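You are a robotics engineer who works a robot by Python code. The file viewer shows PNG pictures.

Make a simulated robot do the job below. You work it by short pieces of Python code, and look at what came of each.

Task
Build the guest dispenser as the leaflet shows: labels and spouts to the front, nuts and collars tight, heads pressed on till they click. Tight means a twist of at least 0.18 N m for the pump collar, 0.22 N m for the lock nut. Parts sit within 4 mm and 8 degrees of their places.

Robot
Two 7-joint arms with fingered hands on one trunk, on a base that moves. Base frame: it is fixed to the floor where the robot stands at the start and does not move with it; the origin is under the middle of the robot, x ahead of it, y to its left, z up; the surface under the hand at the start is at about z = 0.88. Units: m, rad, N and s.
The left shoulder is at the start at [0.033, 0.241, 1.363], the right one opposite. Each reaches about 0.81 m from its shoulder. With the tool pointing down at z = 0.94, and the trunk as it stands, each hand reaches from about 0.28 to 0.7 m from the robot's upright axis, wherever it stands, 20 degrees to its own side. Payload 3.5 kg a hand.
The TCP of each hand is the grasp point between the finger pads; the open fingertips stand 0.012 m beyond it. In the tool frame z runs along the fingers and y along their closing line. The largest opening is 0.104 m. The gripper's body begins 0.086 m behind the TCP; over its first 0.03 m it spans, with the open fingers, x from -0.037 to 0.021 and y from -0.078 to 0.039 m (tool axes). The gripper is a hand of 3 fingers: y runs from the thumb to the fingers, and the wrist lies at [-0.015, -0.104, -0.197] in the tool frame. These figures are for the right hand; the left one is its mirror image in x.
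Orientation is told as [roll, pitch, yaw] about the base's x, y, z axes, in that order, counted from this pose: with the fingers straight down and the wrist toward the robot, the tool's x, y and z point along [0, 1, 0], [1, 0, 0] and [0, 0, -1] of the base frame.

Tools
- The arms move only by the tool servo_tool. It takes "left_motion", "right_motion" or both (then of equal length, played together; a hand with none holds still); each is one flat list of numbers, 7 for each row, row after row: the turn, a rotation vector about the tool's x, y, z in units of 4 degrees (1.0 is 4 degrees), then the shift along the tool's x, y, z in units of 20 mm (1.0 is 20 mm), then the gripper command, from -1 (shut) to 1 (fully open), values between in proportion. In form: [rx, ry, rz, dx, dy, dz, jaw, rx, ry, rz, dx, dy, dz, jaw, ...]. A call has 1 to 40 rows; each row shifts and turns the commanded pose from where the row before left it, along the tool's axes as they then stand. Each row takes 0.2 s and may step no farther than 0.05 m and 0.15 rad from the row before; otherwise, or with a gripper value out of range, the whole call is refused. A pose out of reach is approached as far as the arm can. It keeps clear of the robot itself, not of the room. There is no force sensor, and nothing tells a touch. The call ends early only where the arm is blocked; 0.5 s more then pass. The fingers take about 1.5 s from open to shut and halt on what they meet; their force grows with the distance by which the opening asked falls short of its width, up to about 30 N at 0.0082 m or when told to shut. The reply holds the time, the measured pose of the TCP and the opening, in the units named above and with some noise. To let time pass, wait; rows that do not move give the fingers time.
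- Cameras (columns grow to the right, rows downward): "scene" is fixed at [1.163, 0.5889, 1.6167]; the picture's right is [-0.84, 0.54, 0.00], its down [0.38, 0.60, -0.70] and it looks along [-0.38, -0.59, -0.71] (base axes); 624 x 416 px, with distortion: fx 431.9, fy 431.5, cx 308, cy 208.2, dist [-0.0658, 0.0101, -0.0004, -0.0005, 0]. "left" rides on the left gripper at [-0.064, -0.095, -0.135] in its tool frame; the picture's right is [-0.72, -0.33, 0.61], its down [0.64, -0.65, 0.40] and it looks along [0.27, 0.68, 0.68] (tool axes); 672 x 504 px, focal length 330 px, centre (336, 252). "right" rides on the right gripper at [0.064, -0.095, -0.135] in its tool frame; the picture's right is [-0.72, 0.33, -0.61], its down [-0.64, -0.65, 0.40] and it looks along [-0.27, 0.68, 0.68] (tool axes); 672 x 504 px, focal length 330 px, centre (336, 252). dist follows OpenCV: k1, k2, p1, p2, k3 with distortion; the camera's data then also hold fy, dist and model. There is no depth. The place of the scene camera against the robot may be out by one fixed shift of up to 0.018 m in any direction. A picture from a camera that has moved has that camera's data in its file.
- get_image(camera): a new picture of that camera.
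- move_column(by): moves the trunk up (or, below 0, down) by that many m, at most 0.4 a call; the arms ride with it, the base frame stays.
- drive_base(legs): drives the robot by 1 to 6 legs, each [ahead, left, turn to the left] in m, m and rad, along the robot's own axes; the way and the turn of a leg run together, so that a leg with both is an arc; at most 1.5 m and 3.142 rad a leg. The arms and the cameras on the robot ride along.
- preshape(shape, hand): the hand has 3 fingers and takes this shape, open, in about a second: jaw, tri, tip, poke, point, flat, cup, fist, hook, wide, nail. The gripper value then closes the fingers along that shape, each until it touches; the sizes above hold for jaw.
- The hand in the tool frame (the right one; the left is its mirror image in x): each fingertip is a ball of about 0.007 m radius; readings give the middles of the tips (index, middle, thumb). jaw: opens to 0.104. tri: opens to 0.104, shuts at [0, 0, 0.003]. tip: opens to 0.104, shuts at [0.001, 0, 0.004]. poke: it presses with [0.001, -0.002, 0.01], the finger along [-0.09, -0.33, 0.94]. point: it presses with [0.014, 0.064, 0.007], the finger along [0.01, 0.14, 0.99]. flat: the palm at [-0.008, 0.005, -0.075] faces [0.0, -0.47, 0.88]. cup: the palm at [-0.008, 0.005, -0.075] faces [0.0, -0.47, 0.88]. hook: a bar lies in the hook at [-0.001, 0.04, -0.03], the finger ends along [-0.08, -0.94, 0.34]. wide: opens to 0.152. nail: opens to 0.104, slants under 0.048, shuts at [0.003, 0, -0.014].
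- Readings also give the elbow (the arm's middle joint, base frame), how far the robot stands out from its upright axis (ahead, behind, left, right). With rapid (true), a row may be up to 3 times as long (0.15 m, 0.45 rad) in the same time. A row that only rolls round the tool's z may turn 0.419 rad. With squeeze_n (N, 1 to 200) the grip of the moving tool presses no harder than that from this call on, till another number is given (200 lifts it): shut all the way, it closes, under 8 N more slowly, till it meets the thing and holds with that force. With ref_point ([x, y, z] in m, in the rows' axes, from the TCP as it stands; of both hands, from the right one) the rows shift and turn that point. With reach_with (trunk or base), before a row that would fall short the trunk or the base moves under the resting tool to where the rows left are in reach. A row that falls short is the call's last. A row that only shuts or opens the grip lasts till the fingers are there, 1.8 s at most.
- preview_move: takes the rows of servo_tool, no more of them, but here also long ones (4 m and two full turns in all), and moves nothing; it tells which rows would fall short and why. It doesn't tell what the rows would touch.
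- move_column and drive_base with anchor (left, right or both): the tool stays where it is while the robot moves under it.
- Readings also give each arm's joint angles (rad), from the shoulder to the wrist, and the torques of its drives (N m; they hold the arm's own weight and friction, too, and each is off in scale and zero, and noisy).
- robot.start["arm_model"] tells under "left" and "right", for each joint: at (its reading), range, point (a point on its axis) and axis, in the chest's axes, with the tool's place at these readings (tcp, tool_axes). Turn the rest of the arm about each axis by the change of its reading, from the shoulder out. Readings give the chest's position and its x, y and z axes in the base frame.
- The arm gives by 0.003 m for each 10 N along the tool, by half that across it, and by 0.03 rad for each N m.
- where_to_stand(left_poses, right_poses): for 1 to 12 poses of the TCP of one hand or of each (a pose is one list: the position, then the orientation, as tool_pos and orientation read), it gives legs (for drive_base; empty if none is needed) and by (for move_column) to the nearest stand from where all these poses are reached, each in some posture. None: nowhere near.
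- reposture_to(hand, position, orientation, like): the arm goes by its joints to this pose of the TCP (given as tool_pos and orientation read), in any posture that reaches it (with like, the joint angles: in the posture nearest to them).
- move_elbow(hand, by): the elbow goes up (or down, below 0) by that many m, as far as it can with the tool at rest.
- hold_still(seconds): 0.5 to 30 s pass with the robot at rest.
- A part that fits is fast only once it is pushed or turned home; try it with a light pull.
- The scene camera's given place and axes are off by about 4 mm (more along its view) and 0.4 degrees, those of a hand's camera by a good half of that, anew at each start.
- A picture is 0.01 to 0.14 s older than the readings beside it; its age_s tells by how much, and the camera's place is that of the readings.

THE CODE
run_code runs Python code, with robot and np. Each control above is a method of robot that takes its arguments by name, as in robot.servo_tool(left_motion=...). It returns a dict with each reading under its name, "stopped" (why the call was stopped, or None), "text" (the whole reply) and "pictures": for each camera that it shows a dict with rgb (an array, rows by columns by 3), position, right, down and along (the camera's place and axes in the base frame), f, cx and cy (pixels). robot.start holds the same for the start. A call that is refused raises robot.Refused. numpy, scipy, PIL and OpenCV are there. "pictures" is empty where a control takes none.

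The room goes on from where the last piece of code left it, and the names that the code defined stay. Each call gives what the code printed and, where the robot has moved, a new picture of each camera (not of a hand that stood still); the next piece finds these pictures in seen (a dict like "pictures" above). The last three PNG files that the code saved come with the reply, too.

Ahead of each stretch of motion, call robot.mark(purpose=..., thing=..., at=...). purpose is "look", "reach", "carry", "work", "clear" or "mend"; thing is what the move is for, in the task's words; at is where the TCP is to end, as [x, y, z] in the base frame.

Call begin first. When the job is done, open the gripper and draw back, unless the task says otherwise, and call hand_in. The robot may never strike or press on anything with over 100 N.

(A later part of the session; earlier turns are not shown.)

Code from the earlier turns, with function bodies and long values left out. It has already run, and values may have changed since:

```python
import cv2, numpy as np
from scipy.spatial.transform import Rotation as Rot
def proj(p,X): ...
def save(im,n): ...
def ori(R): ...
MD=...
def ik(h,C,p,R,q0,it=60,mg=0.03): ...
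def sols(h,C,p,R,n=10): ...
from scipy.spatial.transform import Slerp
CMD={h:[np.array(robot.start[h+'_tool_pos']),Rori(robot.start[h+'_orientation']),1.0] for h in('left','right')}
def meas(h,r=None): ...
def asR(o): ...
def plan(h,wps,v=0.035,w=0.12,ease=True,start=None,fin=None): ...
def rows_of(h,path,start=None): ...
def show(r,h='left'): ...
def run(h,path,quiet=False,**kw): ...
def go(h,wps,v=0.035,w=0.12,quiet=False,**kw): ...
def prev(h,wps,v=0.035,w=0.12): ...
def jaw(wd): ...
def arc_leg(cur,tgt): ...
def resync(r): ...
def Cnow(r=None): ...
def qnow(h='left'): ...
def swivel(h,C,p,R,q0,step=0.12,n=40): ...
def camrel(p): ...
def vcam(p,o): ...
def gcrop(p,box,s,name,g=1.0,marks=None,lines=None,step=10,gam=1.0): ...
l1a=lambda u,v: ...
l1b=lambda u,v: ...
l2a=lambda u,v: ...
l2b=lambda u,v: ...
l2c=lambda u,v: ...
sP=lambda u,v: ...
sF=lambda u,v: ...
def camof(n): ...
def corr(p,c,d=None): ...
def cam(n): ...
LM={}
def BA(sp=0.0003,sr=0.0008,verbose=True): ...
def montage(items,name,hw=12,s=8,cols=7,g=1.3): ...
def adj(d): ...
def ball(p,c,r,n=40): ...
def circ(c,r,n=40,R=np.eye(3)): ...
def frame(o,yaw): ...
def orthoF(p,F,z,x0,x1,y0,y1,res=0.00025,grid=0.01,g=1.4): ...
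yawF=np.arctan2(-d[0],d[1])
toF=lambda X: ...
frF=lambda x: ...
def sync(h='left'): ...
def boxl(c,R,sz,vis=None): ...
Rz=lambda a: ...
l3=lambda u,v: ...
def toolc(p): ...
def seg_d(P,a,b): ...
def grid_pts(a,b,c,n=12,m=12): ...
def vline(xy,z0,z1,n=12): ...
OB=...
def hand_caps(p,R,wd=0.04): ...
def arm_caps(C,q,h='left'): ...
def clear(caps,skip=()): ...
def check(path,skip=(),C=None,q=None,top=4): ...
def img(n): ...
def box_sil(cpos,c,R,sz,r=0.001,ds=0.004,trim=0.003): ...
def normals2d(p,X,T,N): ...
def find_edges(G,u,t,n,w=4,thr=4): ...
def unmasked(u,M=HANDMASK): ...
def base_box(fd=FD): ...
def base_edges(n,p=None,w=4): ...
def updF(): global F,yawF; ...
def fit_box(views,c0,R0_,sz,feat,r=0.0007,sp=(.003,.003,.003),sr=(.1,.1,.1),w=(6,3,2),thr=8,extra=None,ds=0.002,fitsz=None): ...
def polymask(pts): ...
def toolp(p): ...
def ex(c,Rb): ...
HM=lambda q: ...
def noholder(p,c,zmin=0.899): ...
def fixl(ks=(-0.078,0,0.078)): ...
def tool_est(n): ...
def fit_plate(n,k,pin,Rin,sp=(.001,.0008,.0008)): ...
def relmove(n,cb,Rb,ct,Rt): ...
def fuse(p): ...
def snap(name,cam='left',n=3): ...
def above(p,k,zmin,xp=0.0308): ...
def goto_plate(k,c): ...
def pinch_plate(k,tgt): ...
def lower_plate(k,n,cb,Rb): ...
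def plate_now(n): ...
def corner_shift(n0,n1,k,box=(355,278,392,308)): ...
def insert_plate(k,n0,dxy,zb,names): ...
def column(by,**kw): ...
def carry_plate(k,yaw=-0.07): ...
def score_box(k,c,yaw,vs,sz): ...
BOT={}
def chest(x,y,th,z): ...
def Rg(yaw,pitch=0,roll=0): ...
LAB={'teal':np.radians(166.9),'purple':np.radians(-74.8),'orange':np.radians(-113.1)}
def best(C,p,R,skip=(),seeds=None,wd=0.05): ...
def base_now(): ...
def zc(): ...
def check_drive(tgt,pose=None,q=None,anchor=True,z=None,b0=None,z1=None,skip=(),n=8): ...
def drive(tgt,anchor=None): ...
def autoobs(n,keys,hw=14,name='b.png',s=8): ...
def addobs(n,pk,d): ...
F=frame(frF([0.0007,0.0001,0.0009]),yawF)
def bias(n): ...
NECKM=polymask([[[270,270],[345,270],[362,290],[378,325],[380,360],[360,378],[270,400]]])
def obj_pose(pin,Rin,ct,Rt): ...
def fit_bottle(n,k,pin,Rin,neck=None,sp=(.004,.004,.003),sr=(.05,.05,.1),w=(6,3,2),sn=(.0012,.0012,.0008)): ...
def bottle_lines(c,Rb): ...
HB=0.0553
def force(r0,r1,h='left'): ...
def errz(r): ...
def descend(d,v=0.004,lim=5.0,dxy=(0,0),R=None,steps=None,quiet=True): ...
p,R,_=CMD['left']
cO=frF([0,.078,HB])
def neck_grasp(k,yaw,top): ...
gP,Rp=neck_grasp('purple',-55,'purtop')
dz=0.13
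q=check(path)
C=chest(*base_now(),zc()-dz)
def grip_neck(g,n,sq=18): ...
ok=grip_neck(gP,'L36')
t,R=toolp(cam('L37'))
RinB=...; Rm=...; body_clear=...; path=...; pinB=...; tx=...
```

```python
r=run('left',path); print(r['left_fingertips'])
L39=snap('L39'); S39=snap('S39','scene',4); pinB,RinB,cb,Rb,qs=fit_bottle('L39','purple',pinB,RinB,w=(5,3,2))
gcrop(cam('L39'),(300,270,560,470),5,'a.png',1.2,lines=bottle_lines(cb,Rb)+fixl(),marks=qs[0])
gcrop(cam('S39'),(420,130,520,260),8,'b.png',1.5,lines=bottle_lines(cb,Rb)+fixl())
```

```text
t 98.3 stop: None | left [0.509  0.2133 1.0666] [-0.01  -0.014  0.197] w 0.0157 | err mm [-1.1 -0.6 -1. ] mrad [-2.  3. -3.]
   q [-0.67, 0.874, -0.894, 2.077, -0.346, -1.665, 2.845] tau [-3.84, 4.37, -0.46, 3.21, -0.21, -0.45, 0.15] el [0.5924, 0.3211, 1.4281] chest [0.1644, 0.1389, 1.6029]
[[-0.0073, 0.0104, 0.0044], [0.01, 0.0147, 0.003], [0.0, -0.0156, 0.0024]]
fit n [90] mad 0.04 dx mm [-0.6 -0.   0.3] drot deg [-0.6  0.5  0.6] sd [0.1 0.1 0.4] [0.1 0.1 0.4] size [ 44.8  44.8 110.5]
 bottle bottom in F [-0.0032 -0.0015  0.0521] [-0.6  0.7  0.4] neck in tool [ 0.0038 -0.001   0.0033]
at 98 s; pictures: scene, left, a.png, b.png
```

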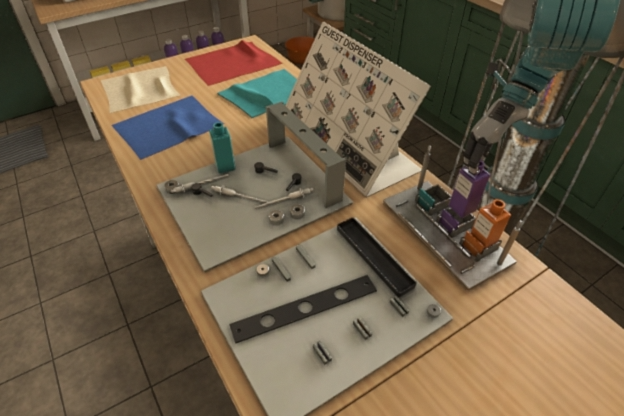

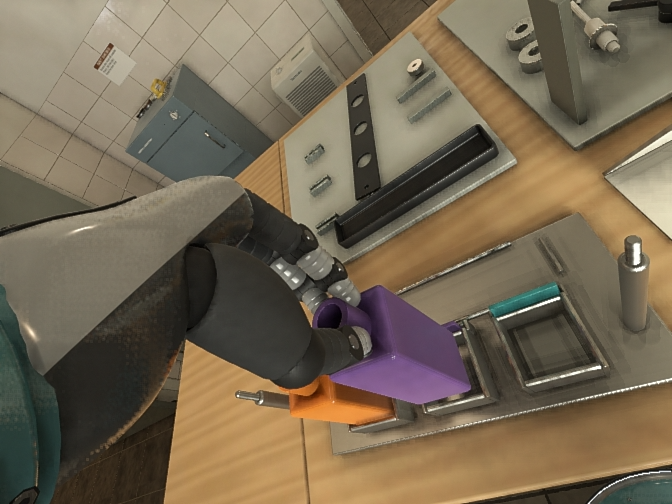

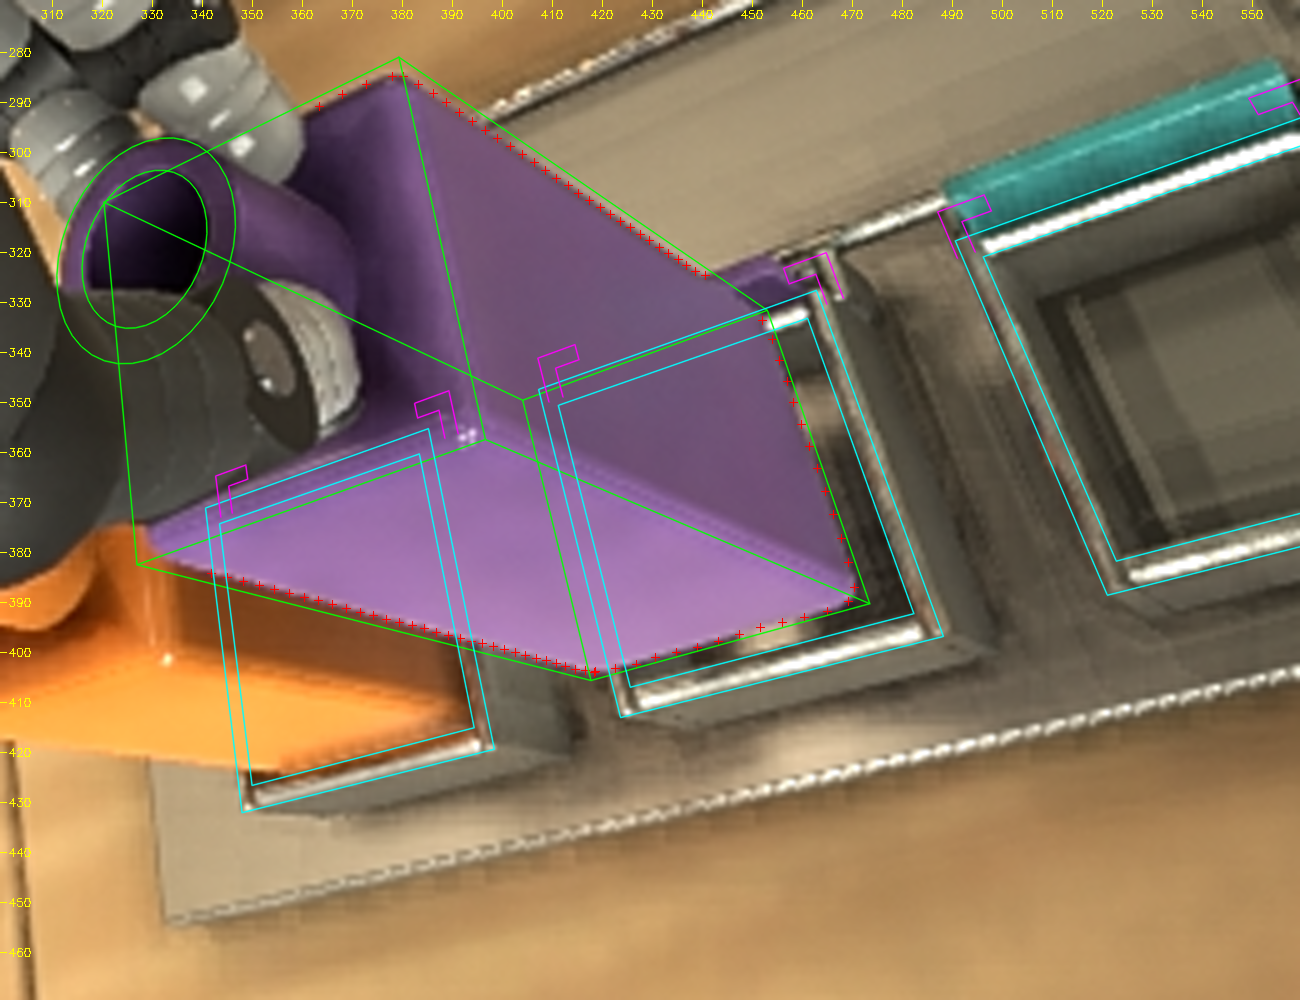

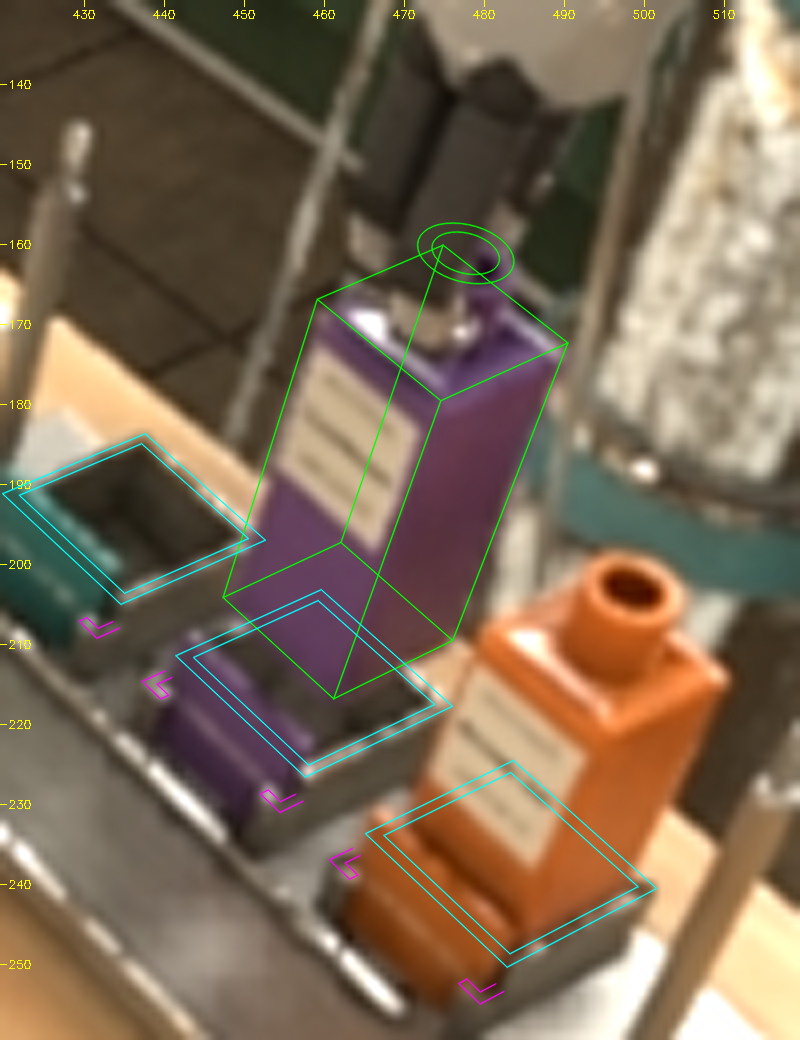

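```python
def seat_bottle(k,n0,names,y):
    global pinB,RinB,cb,Rb
    p1,R1_=relmove(n0,cb,Rb,frF([0,y,HB+0.044]),F[1])
    path=plan('left',[(p1,R1_)],v=0.005,w=0.03,ease=False); path+=plan('left',[(p1-[0,0,0.009],None)],v=0.005,start=path[-1],ease=False)
    tx=robot.preview_move(left_motion=rows_of('left',path+[(p1-[0,0,0.046],R1_,-1)]))['text']
    if 'short' in tx: print(tx); return False
    run('left',path); snap(names[0]); pinB,RinB,cb,Rb,qs=fit_bottle(names[0],k,pinB,RinB,w=(3,2))
    gcrop(cam(names[0]),(300,270,560,470),5,'a.png',1.2,lines=bottle_lines(cb,Rb)+fixl(),marks=qs[0])
    b=toF(cb-HB*Rb[:,2]); e=np.array([0,y])-b[:2]
    if np.abs(e).max()>0.0025: return False
    p1,R1_=relmove(names[0],cb,Rb,frF([0,y,HB+b[2]]),F[1])
    if not descend(0,dxy=(p1-CMD['left'][0])[:2],R=R1_,steps=[0.003,b[2]-0.029,0.023],v=0.003): return False
    for i in range(3):
        if not descend(0.0025,v=0.003,lim=3): break
    snap(names[1]); t,R=toolp(cam(names[1])); print('bottom',toF(t+R@(pinB-HB*RinB[:,2]))); return True
ok=seat_bottle('purple','L39',('L40','L41'),0.0); print(ok)
```

```text
t 99.5 stop: None | left [0.5116 0.2145 1.0501] [-0.005 -0.03   0.195] w 0.0154 | err mm [-0.2  0.6 -0.5] mrad [-3.  1.  2.]
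   q [-0.731, 0.787, -0.777, 1.998, -0.4, -1.604, 2.759] tau [-3.81, 4.09, 0.02, 3.15, -0.23, -0.44, 0.06] el [0.5706, 0.3405, 1.422] chest [0.1639, 0.1393, 1.6026]
fit n [90] mad 0.03 dx mm [-0.1 -0.1  0.1] drot deg [-0.1  0.   0.2] sd [0.1 0.1 0.3] [0.1 0.1 0.3] size [ 44.8  44.8 110.5]
 bottle bottom in F [0.0018 0.0006 0.0356] [-0.2 -0.1  0.5] neck in tool [ 0.0038 -0.001   0.0032]
  down 3.0 mm: force [ 0.  -0.3  0.2] give mm [ 0.4 -0.6 -0.4] w 0.0154
  down 9.6 mm: force [-0.4 -0.1  0.5] give mm [ 1.3 -1.1 -0.4] w 0.0154
  down 32.6 mm: force [-0.9 -1.   2.9] give mm [-0.6 -1.4  0.7] w 0.0157
  down 2.5 mm: force [0.4 0.4 6.3] give mm [ 0.4 -0.6  0.4] w 0.0158
bottom [ 0.0007 -0.0009  0.0021]
True
at 103 s; pictures: scene, left, a.png
```

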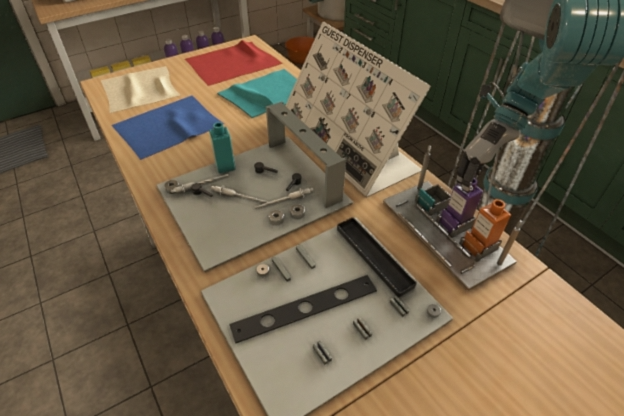

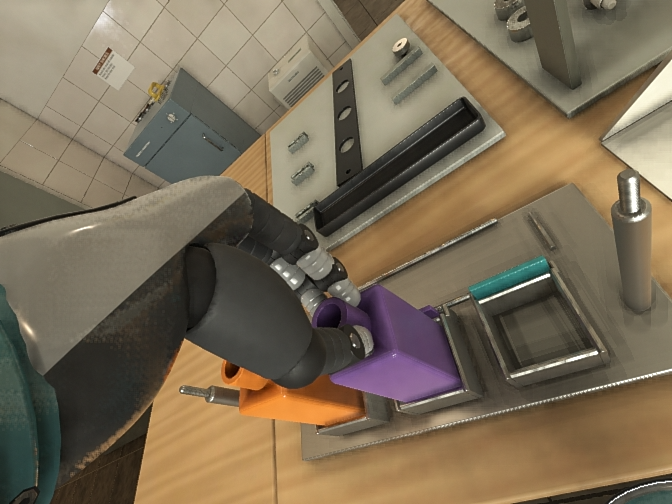

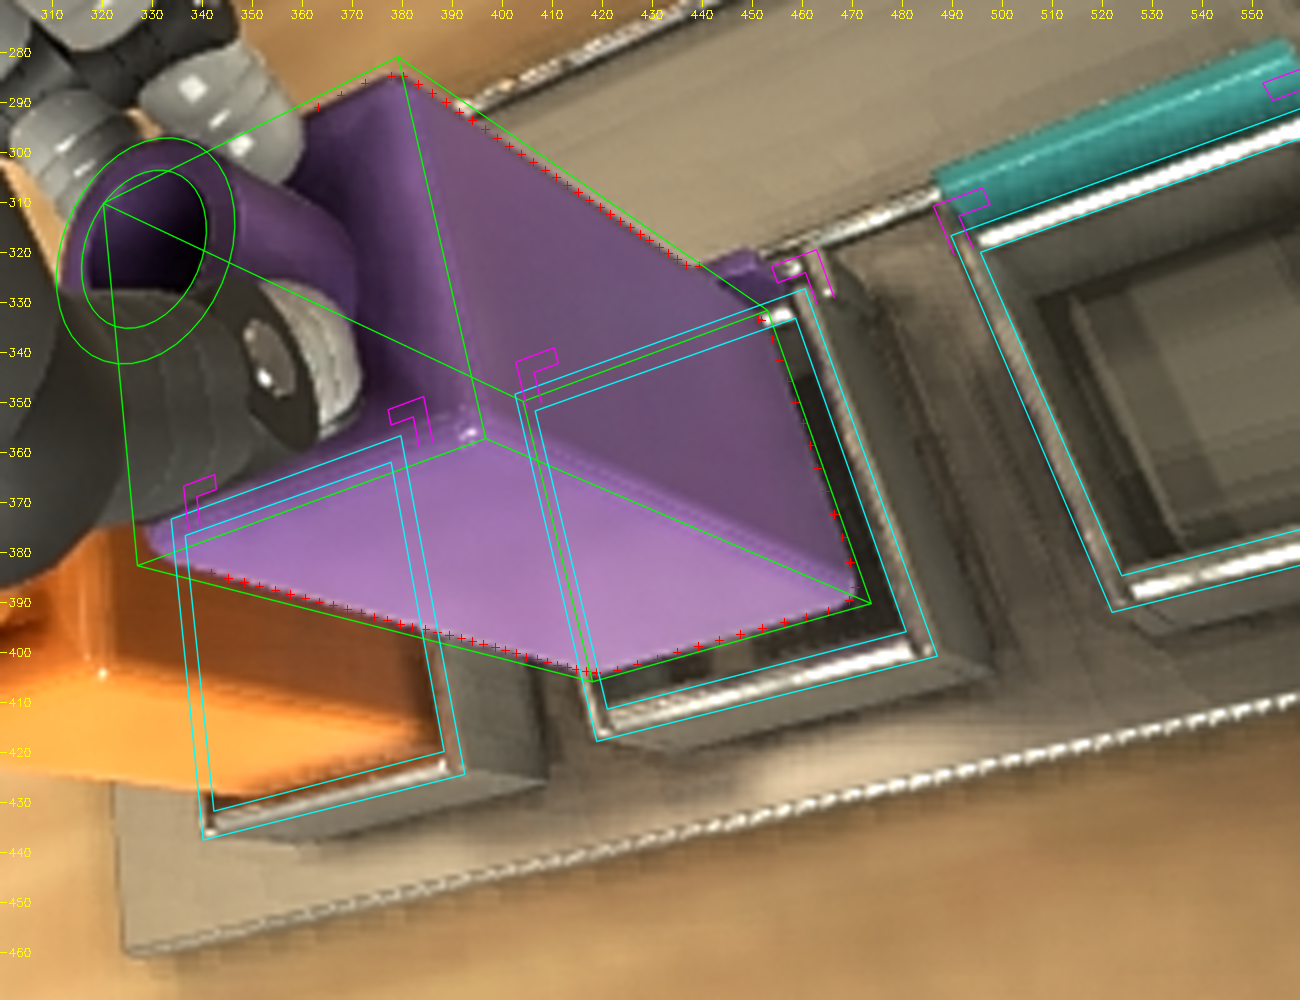

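```python
OB['bP']=(vline(frF([0,0,0]),.89,1.0),.03)
p,R,_=CMD['left']
robot.mark(purpose='clear',thing='purple bottle',at=list(p+[0.02,0,0.06]))
r=run('left',[(p,R,jaw(0.04))],quiet=True)
path=plan('left',[(p+[0,0,0.03],None,jaw(0.044)),(p+[0.025,0,0.06],None,jaw(0.046))],v=0.025); r=run('left',path)
L42=snap('L42'); gcrop(cam('L42'),(300,280,620,504),4,'a.png',1.2,lines=bottle_lines(frF([0,0,HB]),F[1])+fixl())
def sw_report(C,p,R,seeds):
    for q0 in seeds:
        S=swivel('left',C,p,R,np.array(q0))
        if not S: print('   none'); continue
        m=[(round(float(np.minimum(q-MD['left']['rg'][:,0],MD['left']['rg'][:,1]-q).min()),2),clear(arm_caps(C,q))[0],np.round(q,2),np.round(e,2)) for q,e in S]
        for x in m[::max(1,len(m)//4)]: print('   ',*x)
for yaw,z in((-30,1.38),(-15,1.33)):
    g,R=neck_grasp('teal',yaw,'tealtop'); print('pick',yaw,z); sw_report(chest(*base_now(),z),g,R,[[0.3,1.0,0,0.8,1.1,-0.7,0.2]])
    print('place'); sw_report(chest(*base_now(),1.6),frF([0,-.078,.128]),Rz(yawF-LAB['teal'])@R,[[-0.26,0.94,-0.75,1.4,1.81,-0.71,-2.11]])
```

```text
t 105.2 stop: None | left [0.5341 0.2127 1.0751] [ 0.    -0.034  0.185] w 0.0458 | err mm [-1.  -0.3 -0.4] mrad [-1. -4.  0.]
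   q [-0.784, 0.895, -0.726, 2.105, -0.349, -1.62, 2.761] tau [-3.23, 3.52, -0.2, 2.57, -0.37, -0.58, 0.06] el [0.5971, 0.3348, 1.443] chest [0.1647, 0.1401, 1.605]
pick -30 1.38
    0.1 (0.109, 'wrist', 'bT') [ 1.65  0.93 -2.47  0.94  1.4  -0.53  1.26] [0.67 0.   1.37]
    0.91 (0.109, 'wrist', 'bT') [ 0.95  1.   -1.03  0.94  0.78 -0.92  0.96] [0.67 0.05 1.28]
    0.88 (0.055, 'upper', 'leaflet') [ 0.7   0.52  0.3   0.94 -0.02 -1.13  0.35] [0.6  0.   1.19]
    0.54 (0.064, 'upper', 'leaflet') [ 1.18  0.14  1.47  0.94 -0.94 -0.83 -0.33] [ 0.53 -0.1   1.26]
place
    0.06 (0.069, 'wrist', 'leaflet') [ 0.97  1.02 -2.51  1.63  2.64 -0.33 -2.71] [0.67 0.1  1.48]
    0.76 (0.069, 'wrist', 'leaflet') [ 0.44  1.17 -1.75  1.63  1.95 -0.56 -2.24] [0.67 0.17 1.47]
    0.77 (0.069, 'wrist', 'leaflet') [-0.27  1.07 -0.78  1.63  1.57 -0.89 -2.14] [0.65 0.25 1.44]
    0.52 (0.069, 'wrist', 'leaflet') [-0.56  0.54  0.04  1.63  1.08 -1.49 -2.3 ] [0.53 0.31 1.37]
    0.06 (0.069, 'wrist', 'leaflet') [-0.34 -0.05  0.65  1.63  0.38 -1.94 -2.8 ] [0.39 0.25 1.31]
pick -15 1.33
    0.04 (0.109, 'wrist', 'bT') [ 1.84  0.92 -2.52  1.04  1.36 -0.79  1.5 ] [ 0.67 -0.    1.35]
    0.81 (0.108, 'upper', 'leaflet') [ 1.05  1.02 -1.01  1.04  0.69 -1.2   1.21] [0.68 0.04 1.25]
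    0.66 (0.02, 'upper', 'leaflet') [ 0.79  0.47  0.33  1.04 -0.25 -1.34  0.57] [ 0.59 -0.02  1.15]
    0.47 (0.046, 'upper', 'leaflet') [ 1.34  0.07  1.53  1.04 -1.3  -0.83 -0.  ] [ 0.51 -0.13  1.25]
place
    0.04 (0.086, 'wrist', 'leaflet') [ 0.79  1.13 -2.3   1.63  2.82 -0.3  -2.78] [0.68 0.14 1.48]
    0.77 (0.086, 'wrist', 'leaflet') [ 0.17  1.21 -1.46  1.63  2.07 -0.48 -2.23] [0.67 0.2  1.47]
    0.63 (0.086, 'wrist', 'leaflet') [-0.52  0.98 -0.44  1.63  1.58 -0.88 -2.07] [0.63 0.29 1.43]
    0.41 (0.086, 'wrist', 'leaflet') [-0.57  0.29  0.33  1.63  0.96 -1.59 -2.3 ] [0.47 0.32 1.34]
at 105 s; pictures: scene, left, a.png
```

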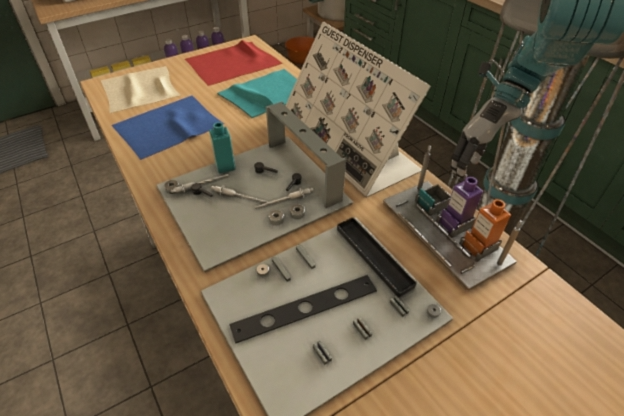

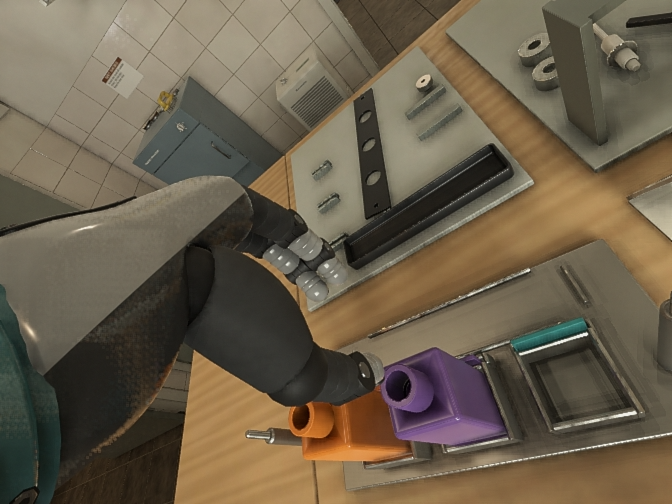

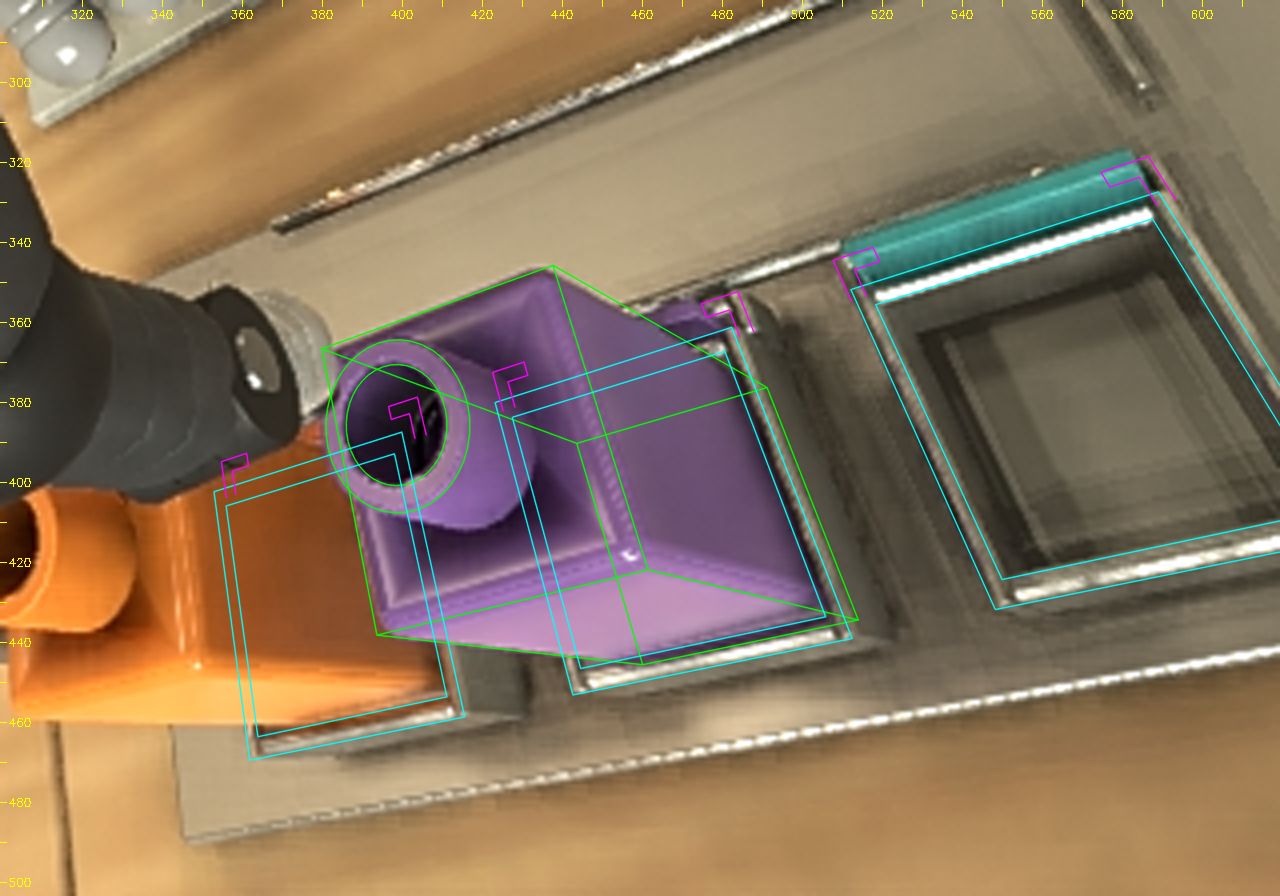

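```python
gT,Rp=neck_grasp('teal',-28,'tealtop'); P1=np.array([0.80,-0.10,1.095])
path=plan('left',[([0.67,0.10,1.095],Rg(-0.15)),(P1,Rp)],v=0.045)
q=check(path); tx=robot.preview_move(left_motion=rows_of('left',path))['text']; print(tx)
if 'short' not in tx:
    robot.mark(purpose='reach',thing='teal bottle',at=list(gT))
    r=run('left',path); L43=snap('L43')
    check_drive(base_now()+[0,0,1e-6],z1=1.38)
    r=column(-0.222,anchor='left'); print(clear(arm_caps(Cnow(),qnow()))[:2])
    path=plan('left',[(gT+[-0.008,0.02,0.055],Rp),(gT+[0,0,0.03],Rp)],v=0.04); check(path+[(gT,Rp,0)],skip=('bT',)); tx=robot.preview_move(left_motion=rows_of('left',path+[(gT,Rp,0)]))['text']; print(tx)
```

```text
clearance [((0.068, 1), ('th', 'bP')), ((0.091, 2), ('cam', 'leaflet')), ((0.094, 8), ('th', 'legL')), ((0.095, 8), ('th', 'beam'))] q end [ 0.07  1.1  -0.63  1.37  0.34 -0.77  1.52]
every row is in reach
left fingertips at the last pose, as now bent (base frame): [[0.823, -0.12, 1.09], [0.831, -0.105, 1.09], [0.772, -0.086, 1.091]]
t 108.0 stop: None | left [ 0.7985 -0.1008  1.0952] [-0.002  0.003 -0.491] w 0.0458 | err mm [-1.5 -0.8  0.2] mrad [-0.  4. -2.]
   q [0.059, 1.1, -0.613, 1.375, 0.34, -0.775, 1.508] tau [5.06, 10.86, 5.03, 1.39, -0.33, 0.31, 0.12] el [0.6677, 0.1859, 1.4525] chest [0.1649, 0.1402, 1.6049]
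  drive: worst (0.101, 'th', 'beam', np.float64(0.164), True) max x 0.164 ik True q [-0.01  1.92 -0.58  1.96  0.83 -0.78  1.74] tool [ 0.8   -0.1    1.095]
t 111.7 stop: None | left [ 0.7983 -0.101   1.0953] [-0.003 -0.001 -0.488] w 0.0458 | err mm [-1.7 -1.   0.3] mrad [-3.  1.  1.]
   q [0.037, 1.862, -0.581, 1.943, 0.836, -0.829, 1.686] tau [4.95, 10.81, 5.36, -1.25, -0.45, 0.02, 0.05] el [0.6976, 0.191, 1.4548] chest [0.165, 0.1295, 1.3822]
   chest axes [[0.1935, -0.9806, -0.0296], [0.9811, 0.1936, 0.0], [0.0057, -0.029, 0.9996]] right [-0.099, -0.3809, 1.2192]
[(0.185, 'wrist', 'beam'), (0.191, 'wrist', 'legL')]
  clearance [((0.089, 7), ('th', 'beam')), ((0.092, 7), ('th', 'legR')), ((0.109, 7), ('body', 'beam')), ((0.113, 7), ('upper', 'leaflet'))] q end [ 0.76  0.83 -0.46  0.89  0.47 -1.04  0.78]
every row is in reach
left fingertips at the last pose, as now bent (base frame): [[0.89, -0.286, 1.012], [0.898, -0.271, 1.012], [0.839, -0.252, 1.013]]
at 112 s; pictures: scene, right, left
```

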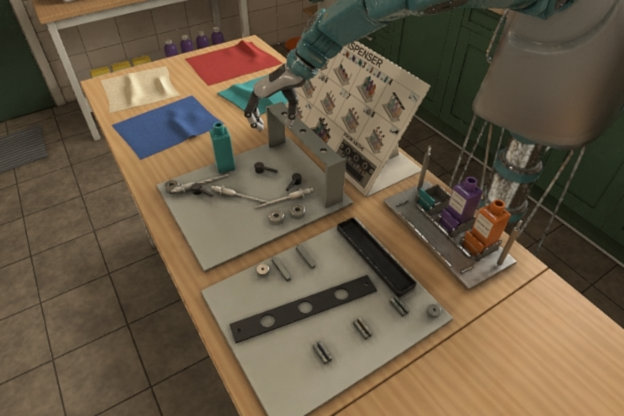

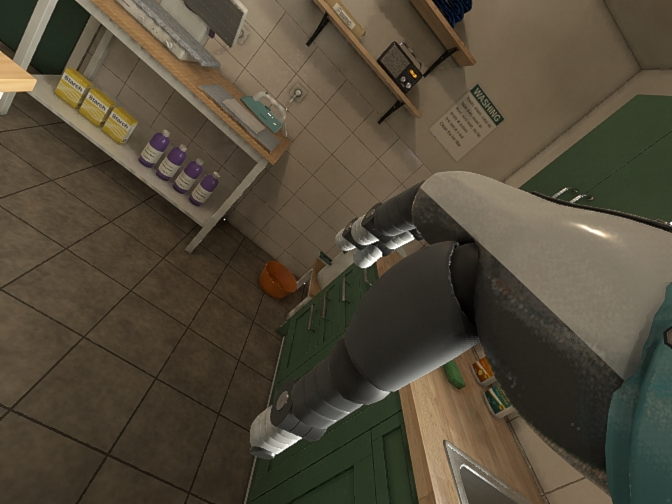

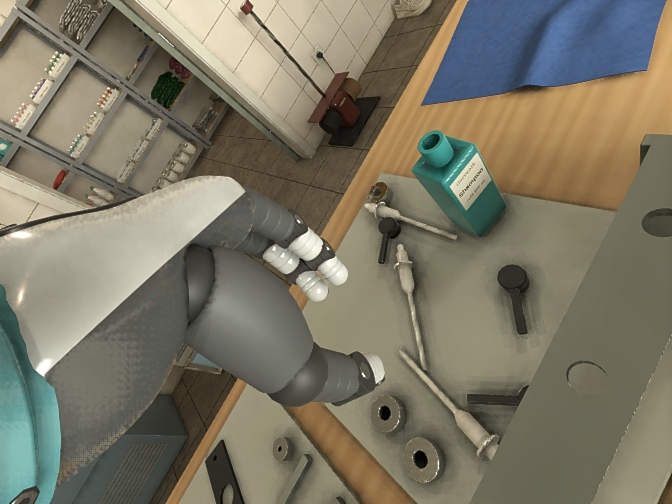

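```python
r=run('left',path); L44=snap('L44'); c_=cam('L44')
c,Rb,qs=fit_box([('L44',c_,NECKM)],BOT['teal'][0],BOT['teal'][1],(0.0448,0.0448,0.1105),'teal',r=0.003,sp=(.003,.003,.0003),sr=(.002,.002,.05),w=(4,2),ds=0.003,thr=10)
gcrop(c_,(290,220,520,440),5,'b.png',1.3,lines=bottle_lines(c,Rb))
d=c-BOT['teal'][0]; print(d)
if np.abs(d).max()<0.003:
    ok=grip_neck(gT+np.r_[d[:2]*0.7,0],'L44')
    L45=snap('L45'); t,R=toolp(cam('L45')); pinB=R.T@(c-t); RinB=R.T@Rz(LAB['teal']); print(t,pinB+0.068*RinB[:,2],ok)
    if ok:
        robot.mark(purpose='carry',thing='teal bottle',at=list(frF([0,-.078,.128])))
        r=column(0.19); print(r['left_fingertips']); L46=snap('L46')
        pinB,RinB,cb,Rb,qs=fit_bottle('L46','teal',pinB,RinB,sn=(.002,.002,.0008))
        gcrop(cam('L46'),(290,250,520,440),5,'a.png',1.3,lines=bottle_lines(cb,Rb),marks=qs[0])
        ph,Rh=obj_pose(pinB,RinB,frF([0.0,-.078,HB+.052]),F[1]); print(ph,ori(Rh))
        y0=ori(CMD['left'][1])[2]
        path=plan('left',[([0.76,-0.02,1.20],Rg(y0-1.3)),([0.65,0.115,1.14],Rg(y0-2.3)),(ph+[0.06,0.0,0.02],Rz(0.15)@Rh),(ph,Rh)],v=0.04,w=0.13)
        full=path+plan('left',[(ph-[0,0,0.054],Rh)],v=0.02,start=path[-1])
        check(full,skip=('bT',)); tx=robot.preview_move(left_motion=rows_of('left',full))['text']; print(len(path),tx)
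        body_clear(path,pinB,RinB,('bT',))
```

```text
t 113.7 stop: None | left [ 0.8668 -0.2654  1.0461] [-0.002  0.001 -0.49 ] w 0.0458 | err mm [-0.7  1.1 -0.4] mrad [-1.  2. -1.]
   q [0.77, 0.878, -0.463, 0.988, 0.501, -1.119, 0.796] tau [10.85, 7.95, 3.92, 3.04, -0.4, 0.7, 0.14] el [0.6565, 0.0496, 1.2494] chest [0.1652, 0.1288, 1.3828]
fit n [49] mad 0.26 dx mm [ 0.9  0.5 -0. ] drot deg [-0.1 -0.1  0.8] sd [0.3 0.2 0.3] [0.1 0.2 0.6] size [ 44.8  44.8 110.5]
[ 0.001   0.0003 -0.    ]
t 116.3 stop: None | left [ 0.8666 -0.2679  1.0164] [-0.003 -0.001 -0.49 ] w 0.0177 | err mm [-2.2 -0.6 -0.5] mrad [-3.  1. -1.]
   q [0.766, 0.833, -0.471, 0.892, 0.475, -1.033, 0.791] tau [11.2, 6.95, 3.44, 2.56, -0.34, 0.53, 0.08] el [0.6471, 0.0393, 1.2431] chest [0.1652, 0.1289, 1.3828]
[[-0.0053  0.0118  0.0043]
 [ 0.0122  0.014   0.0041]
 [ 0.     -0.0183  0.0026]]
[ 0.8666 -0.2676  1.0166] [ 0.0038 -0.0003  0.0043] True
t 119.2 stop: None | left [ 0.8676 -0.2666  1.2055] [-0.002 -0.001 -0.49 ] w 0.0146 | err mm [-1.2  0.7 -1.4] mrad [-2.  0. -1.]
   q [0.747, 0.684, -0.164, 0.799, 0.25, -1.049, 0.621] tau [12.38, 7.5, 2.32, 4.43, -0.24, 0.61, 0.14] el [0.6219, 0.0266, 1.4178] chest [0.1636, 0.139, 1.5725]
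   chest axes [[0.1936, -0.9811, -0.0019], [0.9811, 0.1936, 0.0], [0.0004, -0.0019, 1.0]] right [-0.0977, -0.383, 1.4071]
[[-0.0054, 0.0103, 0.0038], [0.011, 0.0144, 0.004], [-0.0003, -0.0159, 0.002]]
fit n [99] mad 0.07 dx mm [2.5 1.7 0.5] drot deg [ 2.8 -0.2 -7.4] sd [0.2 0.1 0.4] [0.1 0.2 0.3] size [ 44.8  44.8 110.5]
 bottle bottom in F [ 0.3913 -0.4564  0.1895] [  0.6   3.9 163.6] neck in tool [ 0.0048 -0.0027  0.0039]
[0.5011 0.1444 1.0676] [0.0458 0.0038 2.9378]
  clearance [((0.04, 28), ('idx', 'bP')), ((0.042, 28), ('th', 'bP')), ((0.044, 28), ('th', 'postR')), ((0.046, 28), ('mid', 'postR'))] q end [-0.74  0.67  0.06  1.76  1.27 -1.27 -2.18]
24 every row is in reach
left fingertips at the last pose, as now bent (base frame): [[0.492, 0.152, 1.01], [0.484, 0.136, 1.009], [0.516, 0.141, 1.011]]
  load clearance (0.015, 'bottle', 'bP', 23)
at 119 s; pictures: scene, right, left, b.png, a.png
```

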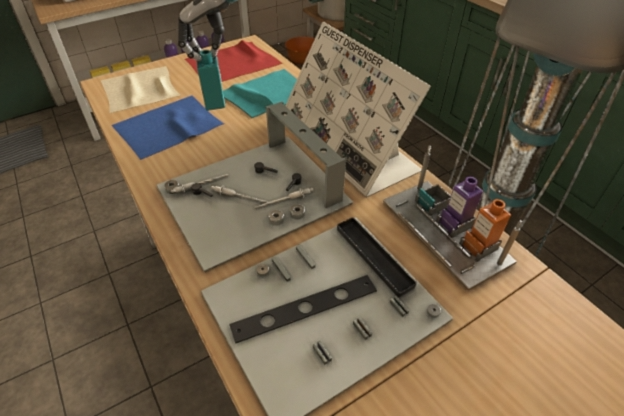

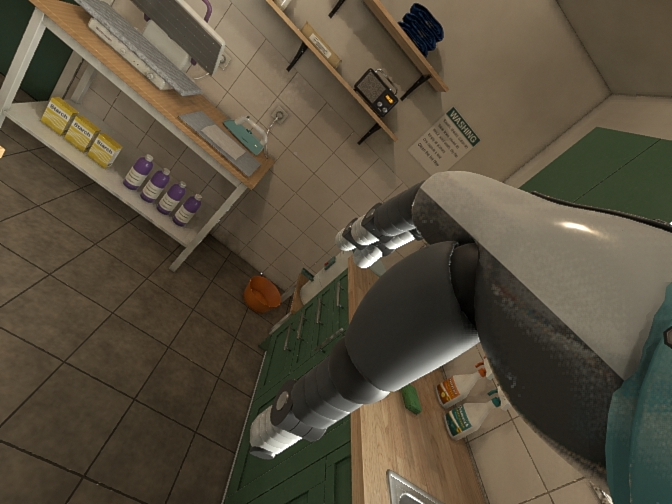

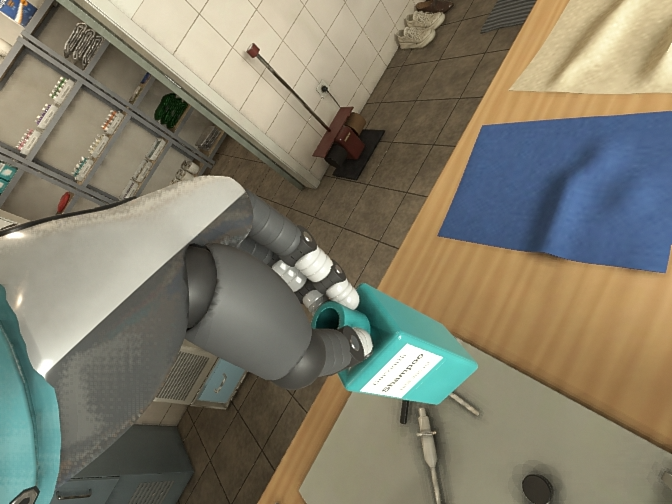

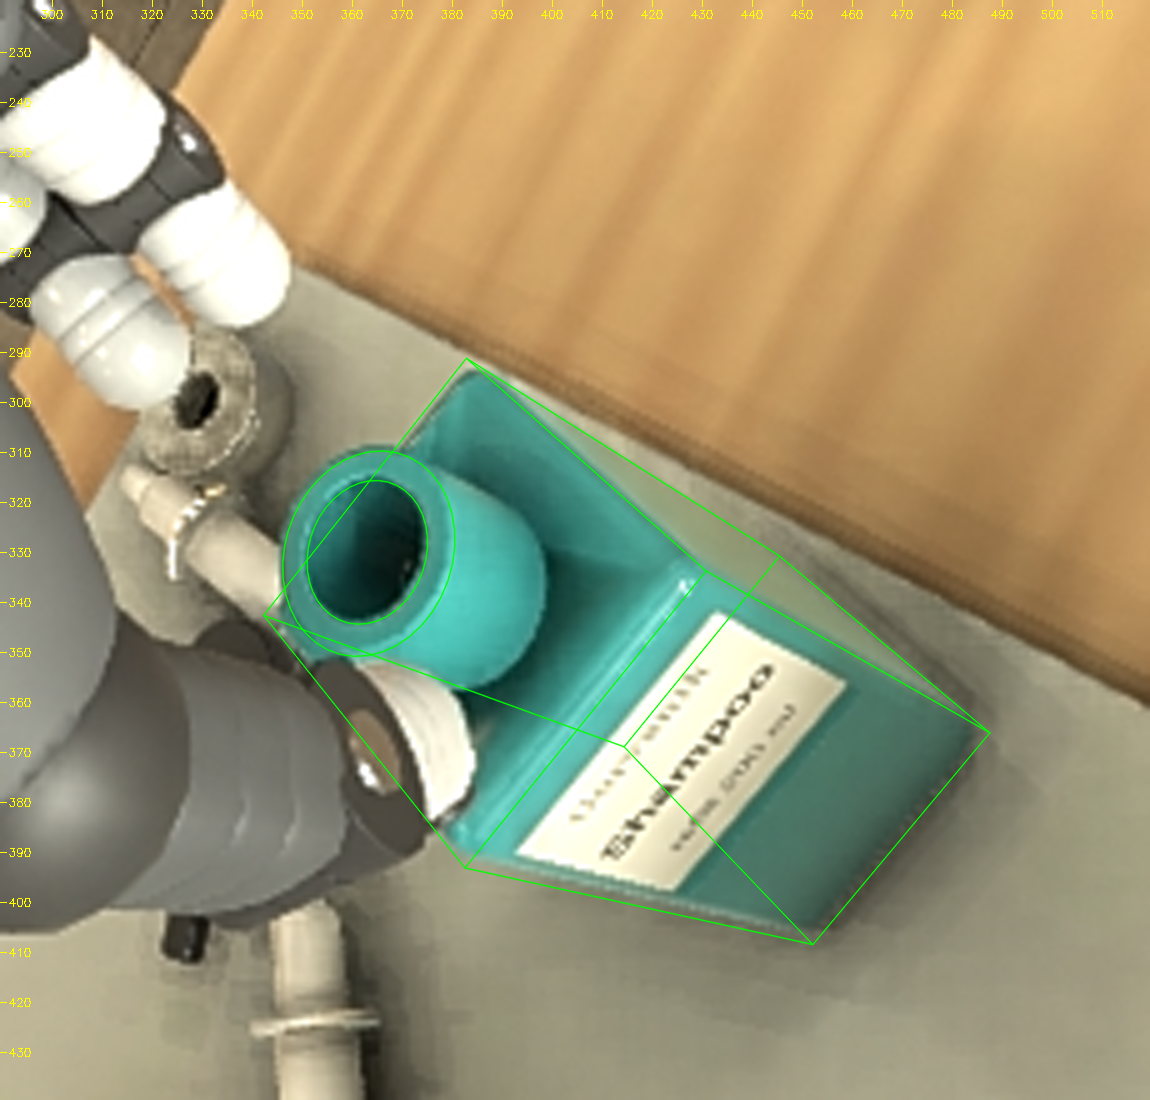

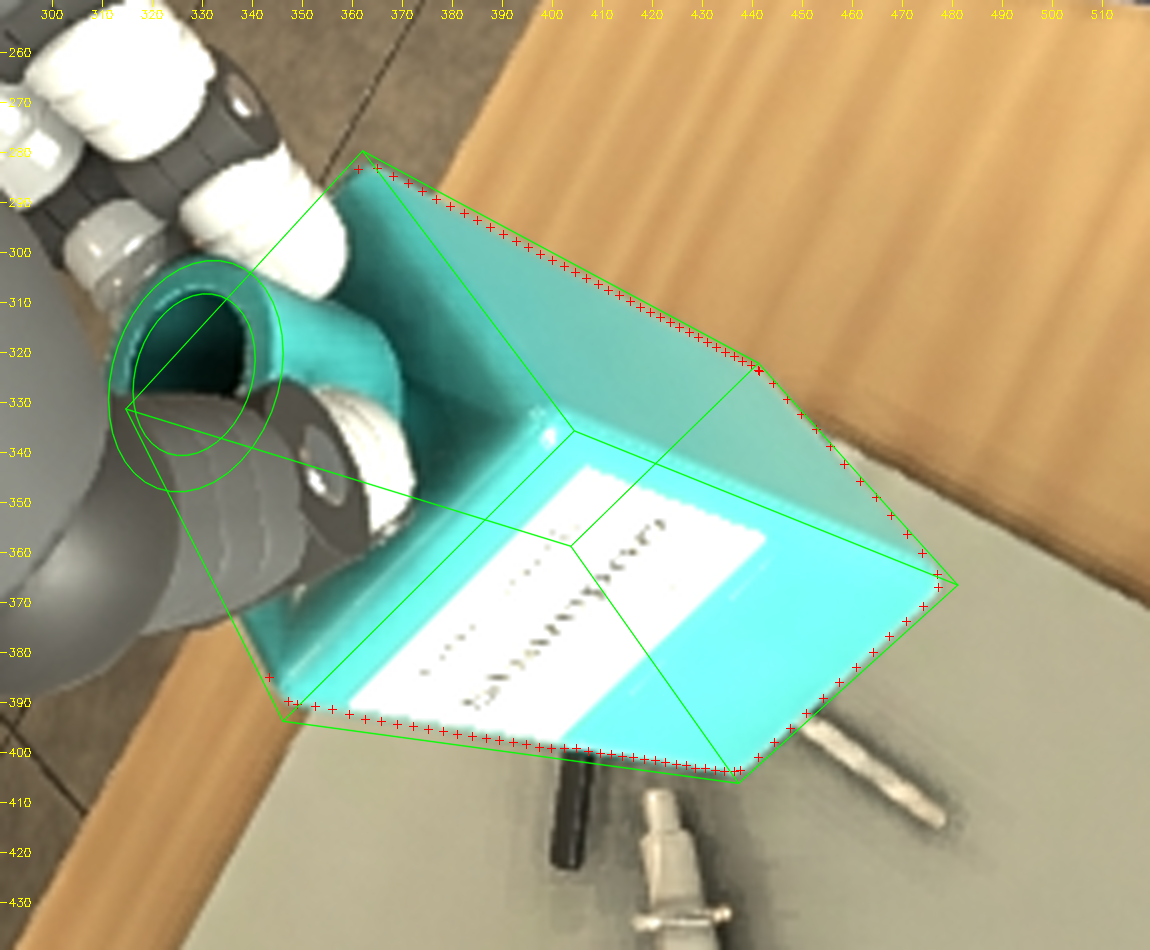

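```python
LFc=[np.array([.475,-.405,1.14]),np.array([.479,.025,1.142]),np.array([.628,.021,.884]),np.array([.622,-.409,.884])]
bestr=None
for i,(p,R,j) in enumerate(path):
    c_=vcam(p,R); uv=proj(c_,np.array(LFc)); d=c_['position']-np.mean(LFc,0); 
    a=cv2.contourArea(uv.astype(np.float32)) if ((np.array(LFc)-c_['position'])@c_['along']>0.05).all() else 0
    print(i,np.round(p,2),round(ori(R)[2],2),int(a),np.round(uv).astype(int).tolist())
```

```text
0 [ 0.86 -0.25  1.21] -0.56 0 [[-2607, 186], [-263, -1058], [764, 1069], [933, 358]]
1 [ 0.85 -0.22  1.21] -0.69 0 [[-19409, 3638], [-391, -802], [851, 1013], [864, 277]]
2 [ 0.85 -0.2   1.21] -0.81 0 [[3726, -956], [-561, -636], [905, 918], [789, 218]]
3 [ 0.84 -0.17  1.21] -0.94 0 [[1725, -504], [-828, -522], [922, 803], [717, 179]]
4 [ 0.82 -0.15  1.21] -1.07 0 [[1129, -341], [-1349, -447], [906, 686], [649, 156]]
5 [ 0.81 -0.12  1.2 ] -1.19 0 [[840, -244], [-2934, -431], [868, 581], [589, 145]]
6 [ 0.8 -0.1  1.2] -1.32 0 [[668, -174], [61135, 2080], [818, 495], [536, 143]]
7 [ 0.79 -0.08  1.2 ] -1.45 0 [[552, -118], [2906, -91], [763, 428], [489, 147]]
8 [ 0.78 -0.06  1.2 ] -1.57 275685 [[467, -71], [1535, -95], [710, 380], [447, 157]]
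9 [ 0.77 -0.03  1.2 ] -1.7 152451 [[403, -28], [1058, -71], [660, 346], [411, 171]]
10 [ 0.76 -0.01  1.2 ] -1.83 98717 [[350, 11], [814, -42], [614, 325], [378, 188]]
11 [0.74 0.01 1.2 ] -1.95 71222 [[306, 47], [662, -14], [574, 312], [349, 207]]
12 [0.73 0.03 1.19] -2.08 55765 [[266, 81], [557, 12], [537, 307], [322, 228]]
13 [0.72 0.04 1.18] -2.21 46697 [[230, 116], [477, 38], [505, 307], [297, 253]]
14 [0.71 0.06 1.18] -2.33 41503 [[196, 151], [414, 65], [476, 314], [274, 280]]
15 [0.69 0.08 1.17] -2.46 39005 [[163, 188], [361, 92], [451, 325], [252, 311]]
16 [0.68 0.09 1.16] -2.59 38724 [[130, 229], [316, 121], [430, 341], [231, 347]]
17 [0.66 0.11 1.15] -2.71 40662 [[96, 274], [276, 152], [414, 363], [212, 389]]
18 [0.64 0.12 1.14] -2.84 45063 [[61, 328], [240, 186], [404, 390], [196, 440]]
19 [0.62 0.13 1.12] -2.97 53201 [[20, 396], [201, 226], [400, 425], [182, 504]]
20 [0.59 0.14 1.1 ] -3.09 68560 [[-30, 485], [161, 273], [406, 472], [169, 588]]
21 [0.56 0.14 1.09] 3.07 96863 [[-90, 603], [126, 329], [428, 527], [164, 697]]
22 [0.52 0.14 1.07] 2.98 146274 [[-172, 759], [92, 395], [468, 600], [159, 836]]
23 [0.5  0.14 1.07] 2.94 183596 [[-225, 861], [74, 436], [495, 642], [158, 921]]
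at 119 s; pictures: none, as the robot has not moved
```

```python
r=run('left',path[:12]); L47=snap('L47',n=6); print(r['left_fingertips'])
r=run('left',path[12:]); print(r['left_fingertips'])
L48=snap('L48'); pinB,RinB,cb,Rb,qs=fit_bottle('L48','teal',pinB,RinB,w=(5,3,2))
gcrop(cam('L48'),(300,250,560,470),5,'a.png',1.2,lines=bottle_lines(cb,Rb)+fixl(),marks=qs[0])
uv=proj(cam('L47'),np.array(LFc)).astype(np.float32)
H=cv2.getPerspectiveTransform(uv,np.array([[0,0],[1500,0],[1500,1050],[0,1050]],np.float32)+20)
f=img('L47'); f=cv2.addWeighted(f,1.6,cv2.GaussianBlur(f,(0,0),1.0),-0.6,0)
save(np.clip(1.3*cv2.warpPerspective(f,H,(1540,1090),flags=cv2.INTER_LANCZOS4),0,255).astype(np.uint8),'b.png')
```

```text
t 122.1 stop: None | left [0.7428 0.0042 1.196 ] [-0.001  0.002 -1.955] w 0.0123 | err mm [-1.8 -1.4 -0.5] mrad [ 2.  0. -3.]
   q [-0.712, 0.867, 0.745, 1.646, 1.618, -1.178, -1.101] tau [0.95, 8.78, 5.26, 1.99, 0.57, 0.26, 0.14] el [0.6204, 0.3151, 1.4239] chest [0.1637, 0.139, 1.5726]
[[-0.0076, 0.0085, 0.0027], [0.0128, 0.0144, 0.0052], [-0.0015, -0.0155, 0.0015]]
t 124.9 stop: None | left [0.5006 0.1437 1.0661] [0.048 0.006 2.938] w 0.0123 | err mm [-0.5 -0.7 -1.5] mrad [-3. -2.  0.]
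   q [-0.871, 0.693, 0.19, 1.972, 1.297, -1.337, -2.079] tau [-2.3, 3.77, 2.79, 2.71, 0.66, -0.31, 0.06] el [0.5698, 0.3587, 1.4043] chest [0.1636, 0.1393, 1.5725]
[[-0.0061, 0.0078, 0.0025], [0.0132, 0.0128, 0.0041], [-0.0015, -0.0155, 0.0015]]
fit n [55] mad 0.13 dx mm [ 0.3 -1.   0.1] drot deg [-0.1 -0.7  2.8] sd [0.2 0.2 0.4] [0.2 0.2 0.4] size [ 44.8  44.8 110.5]
 bottle bottom in F [ 0.001  -0.0801  0.0508] [-0.2 -0.8  2.8] neck in tool [ 0.0058 -0.0023  0.0039]
at 125 s; pictures: scene, left, a.png, b.png
```

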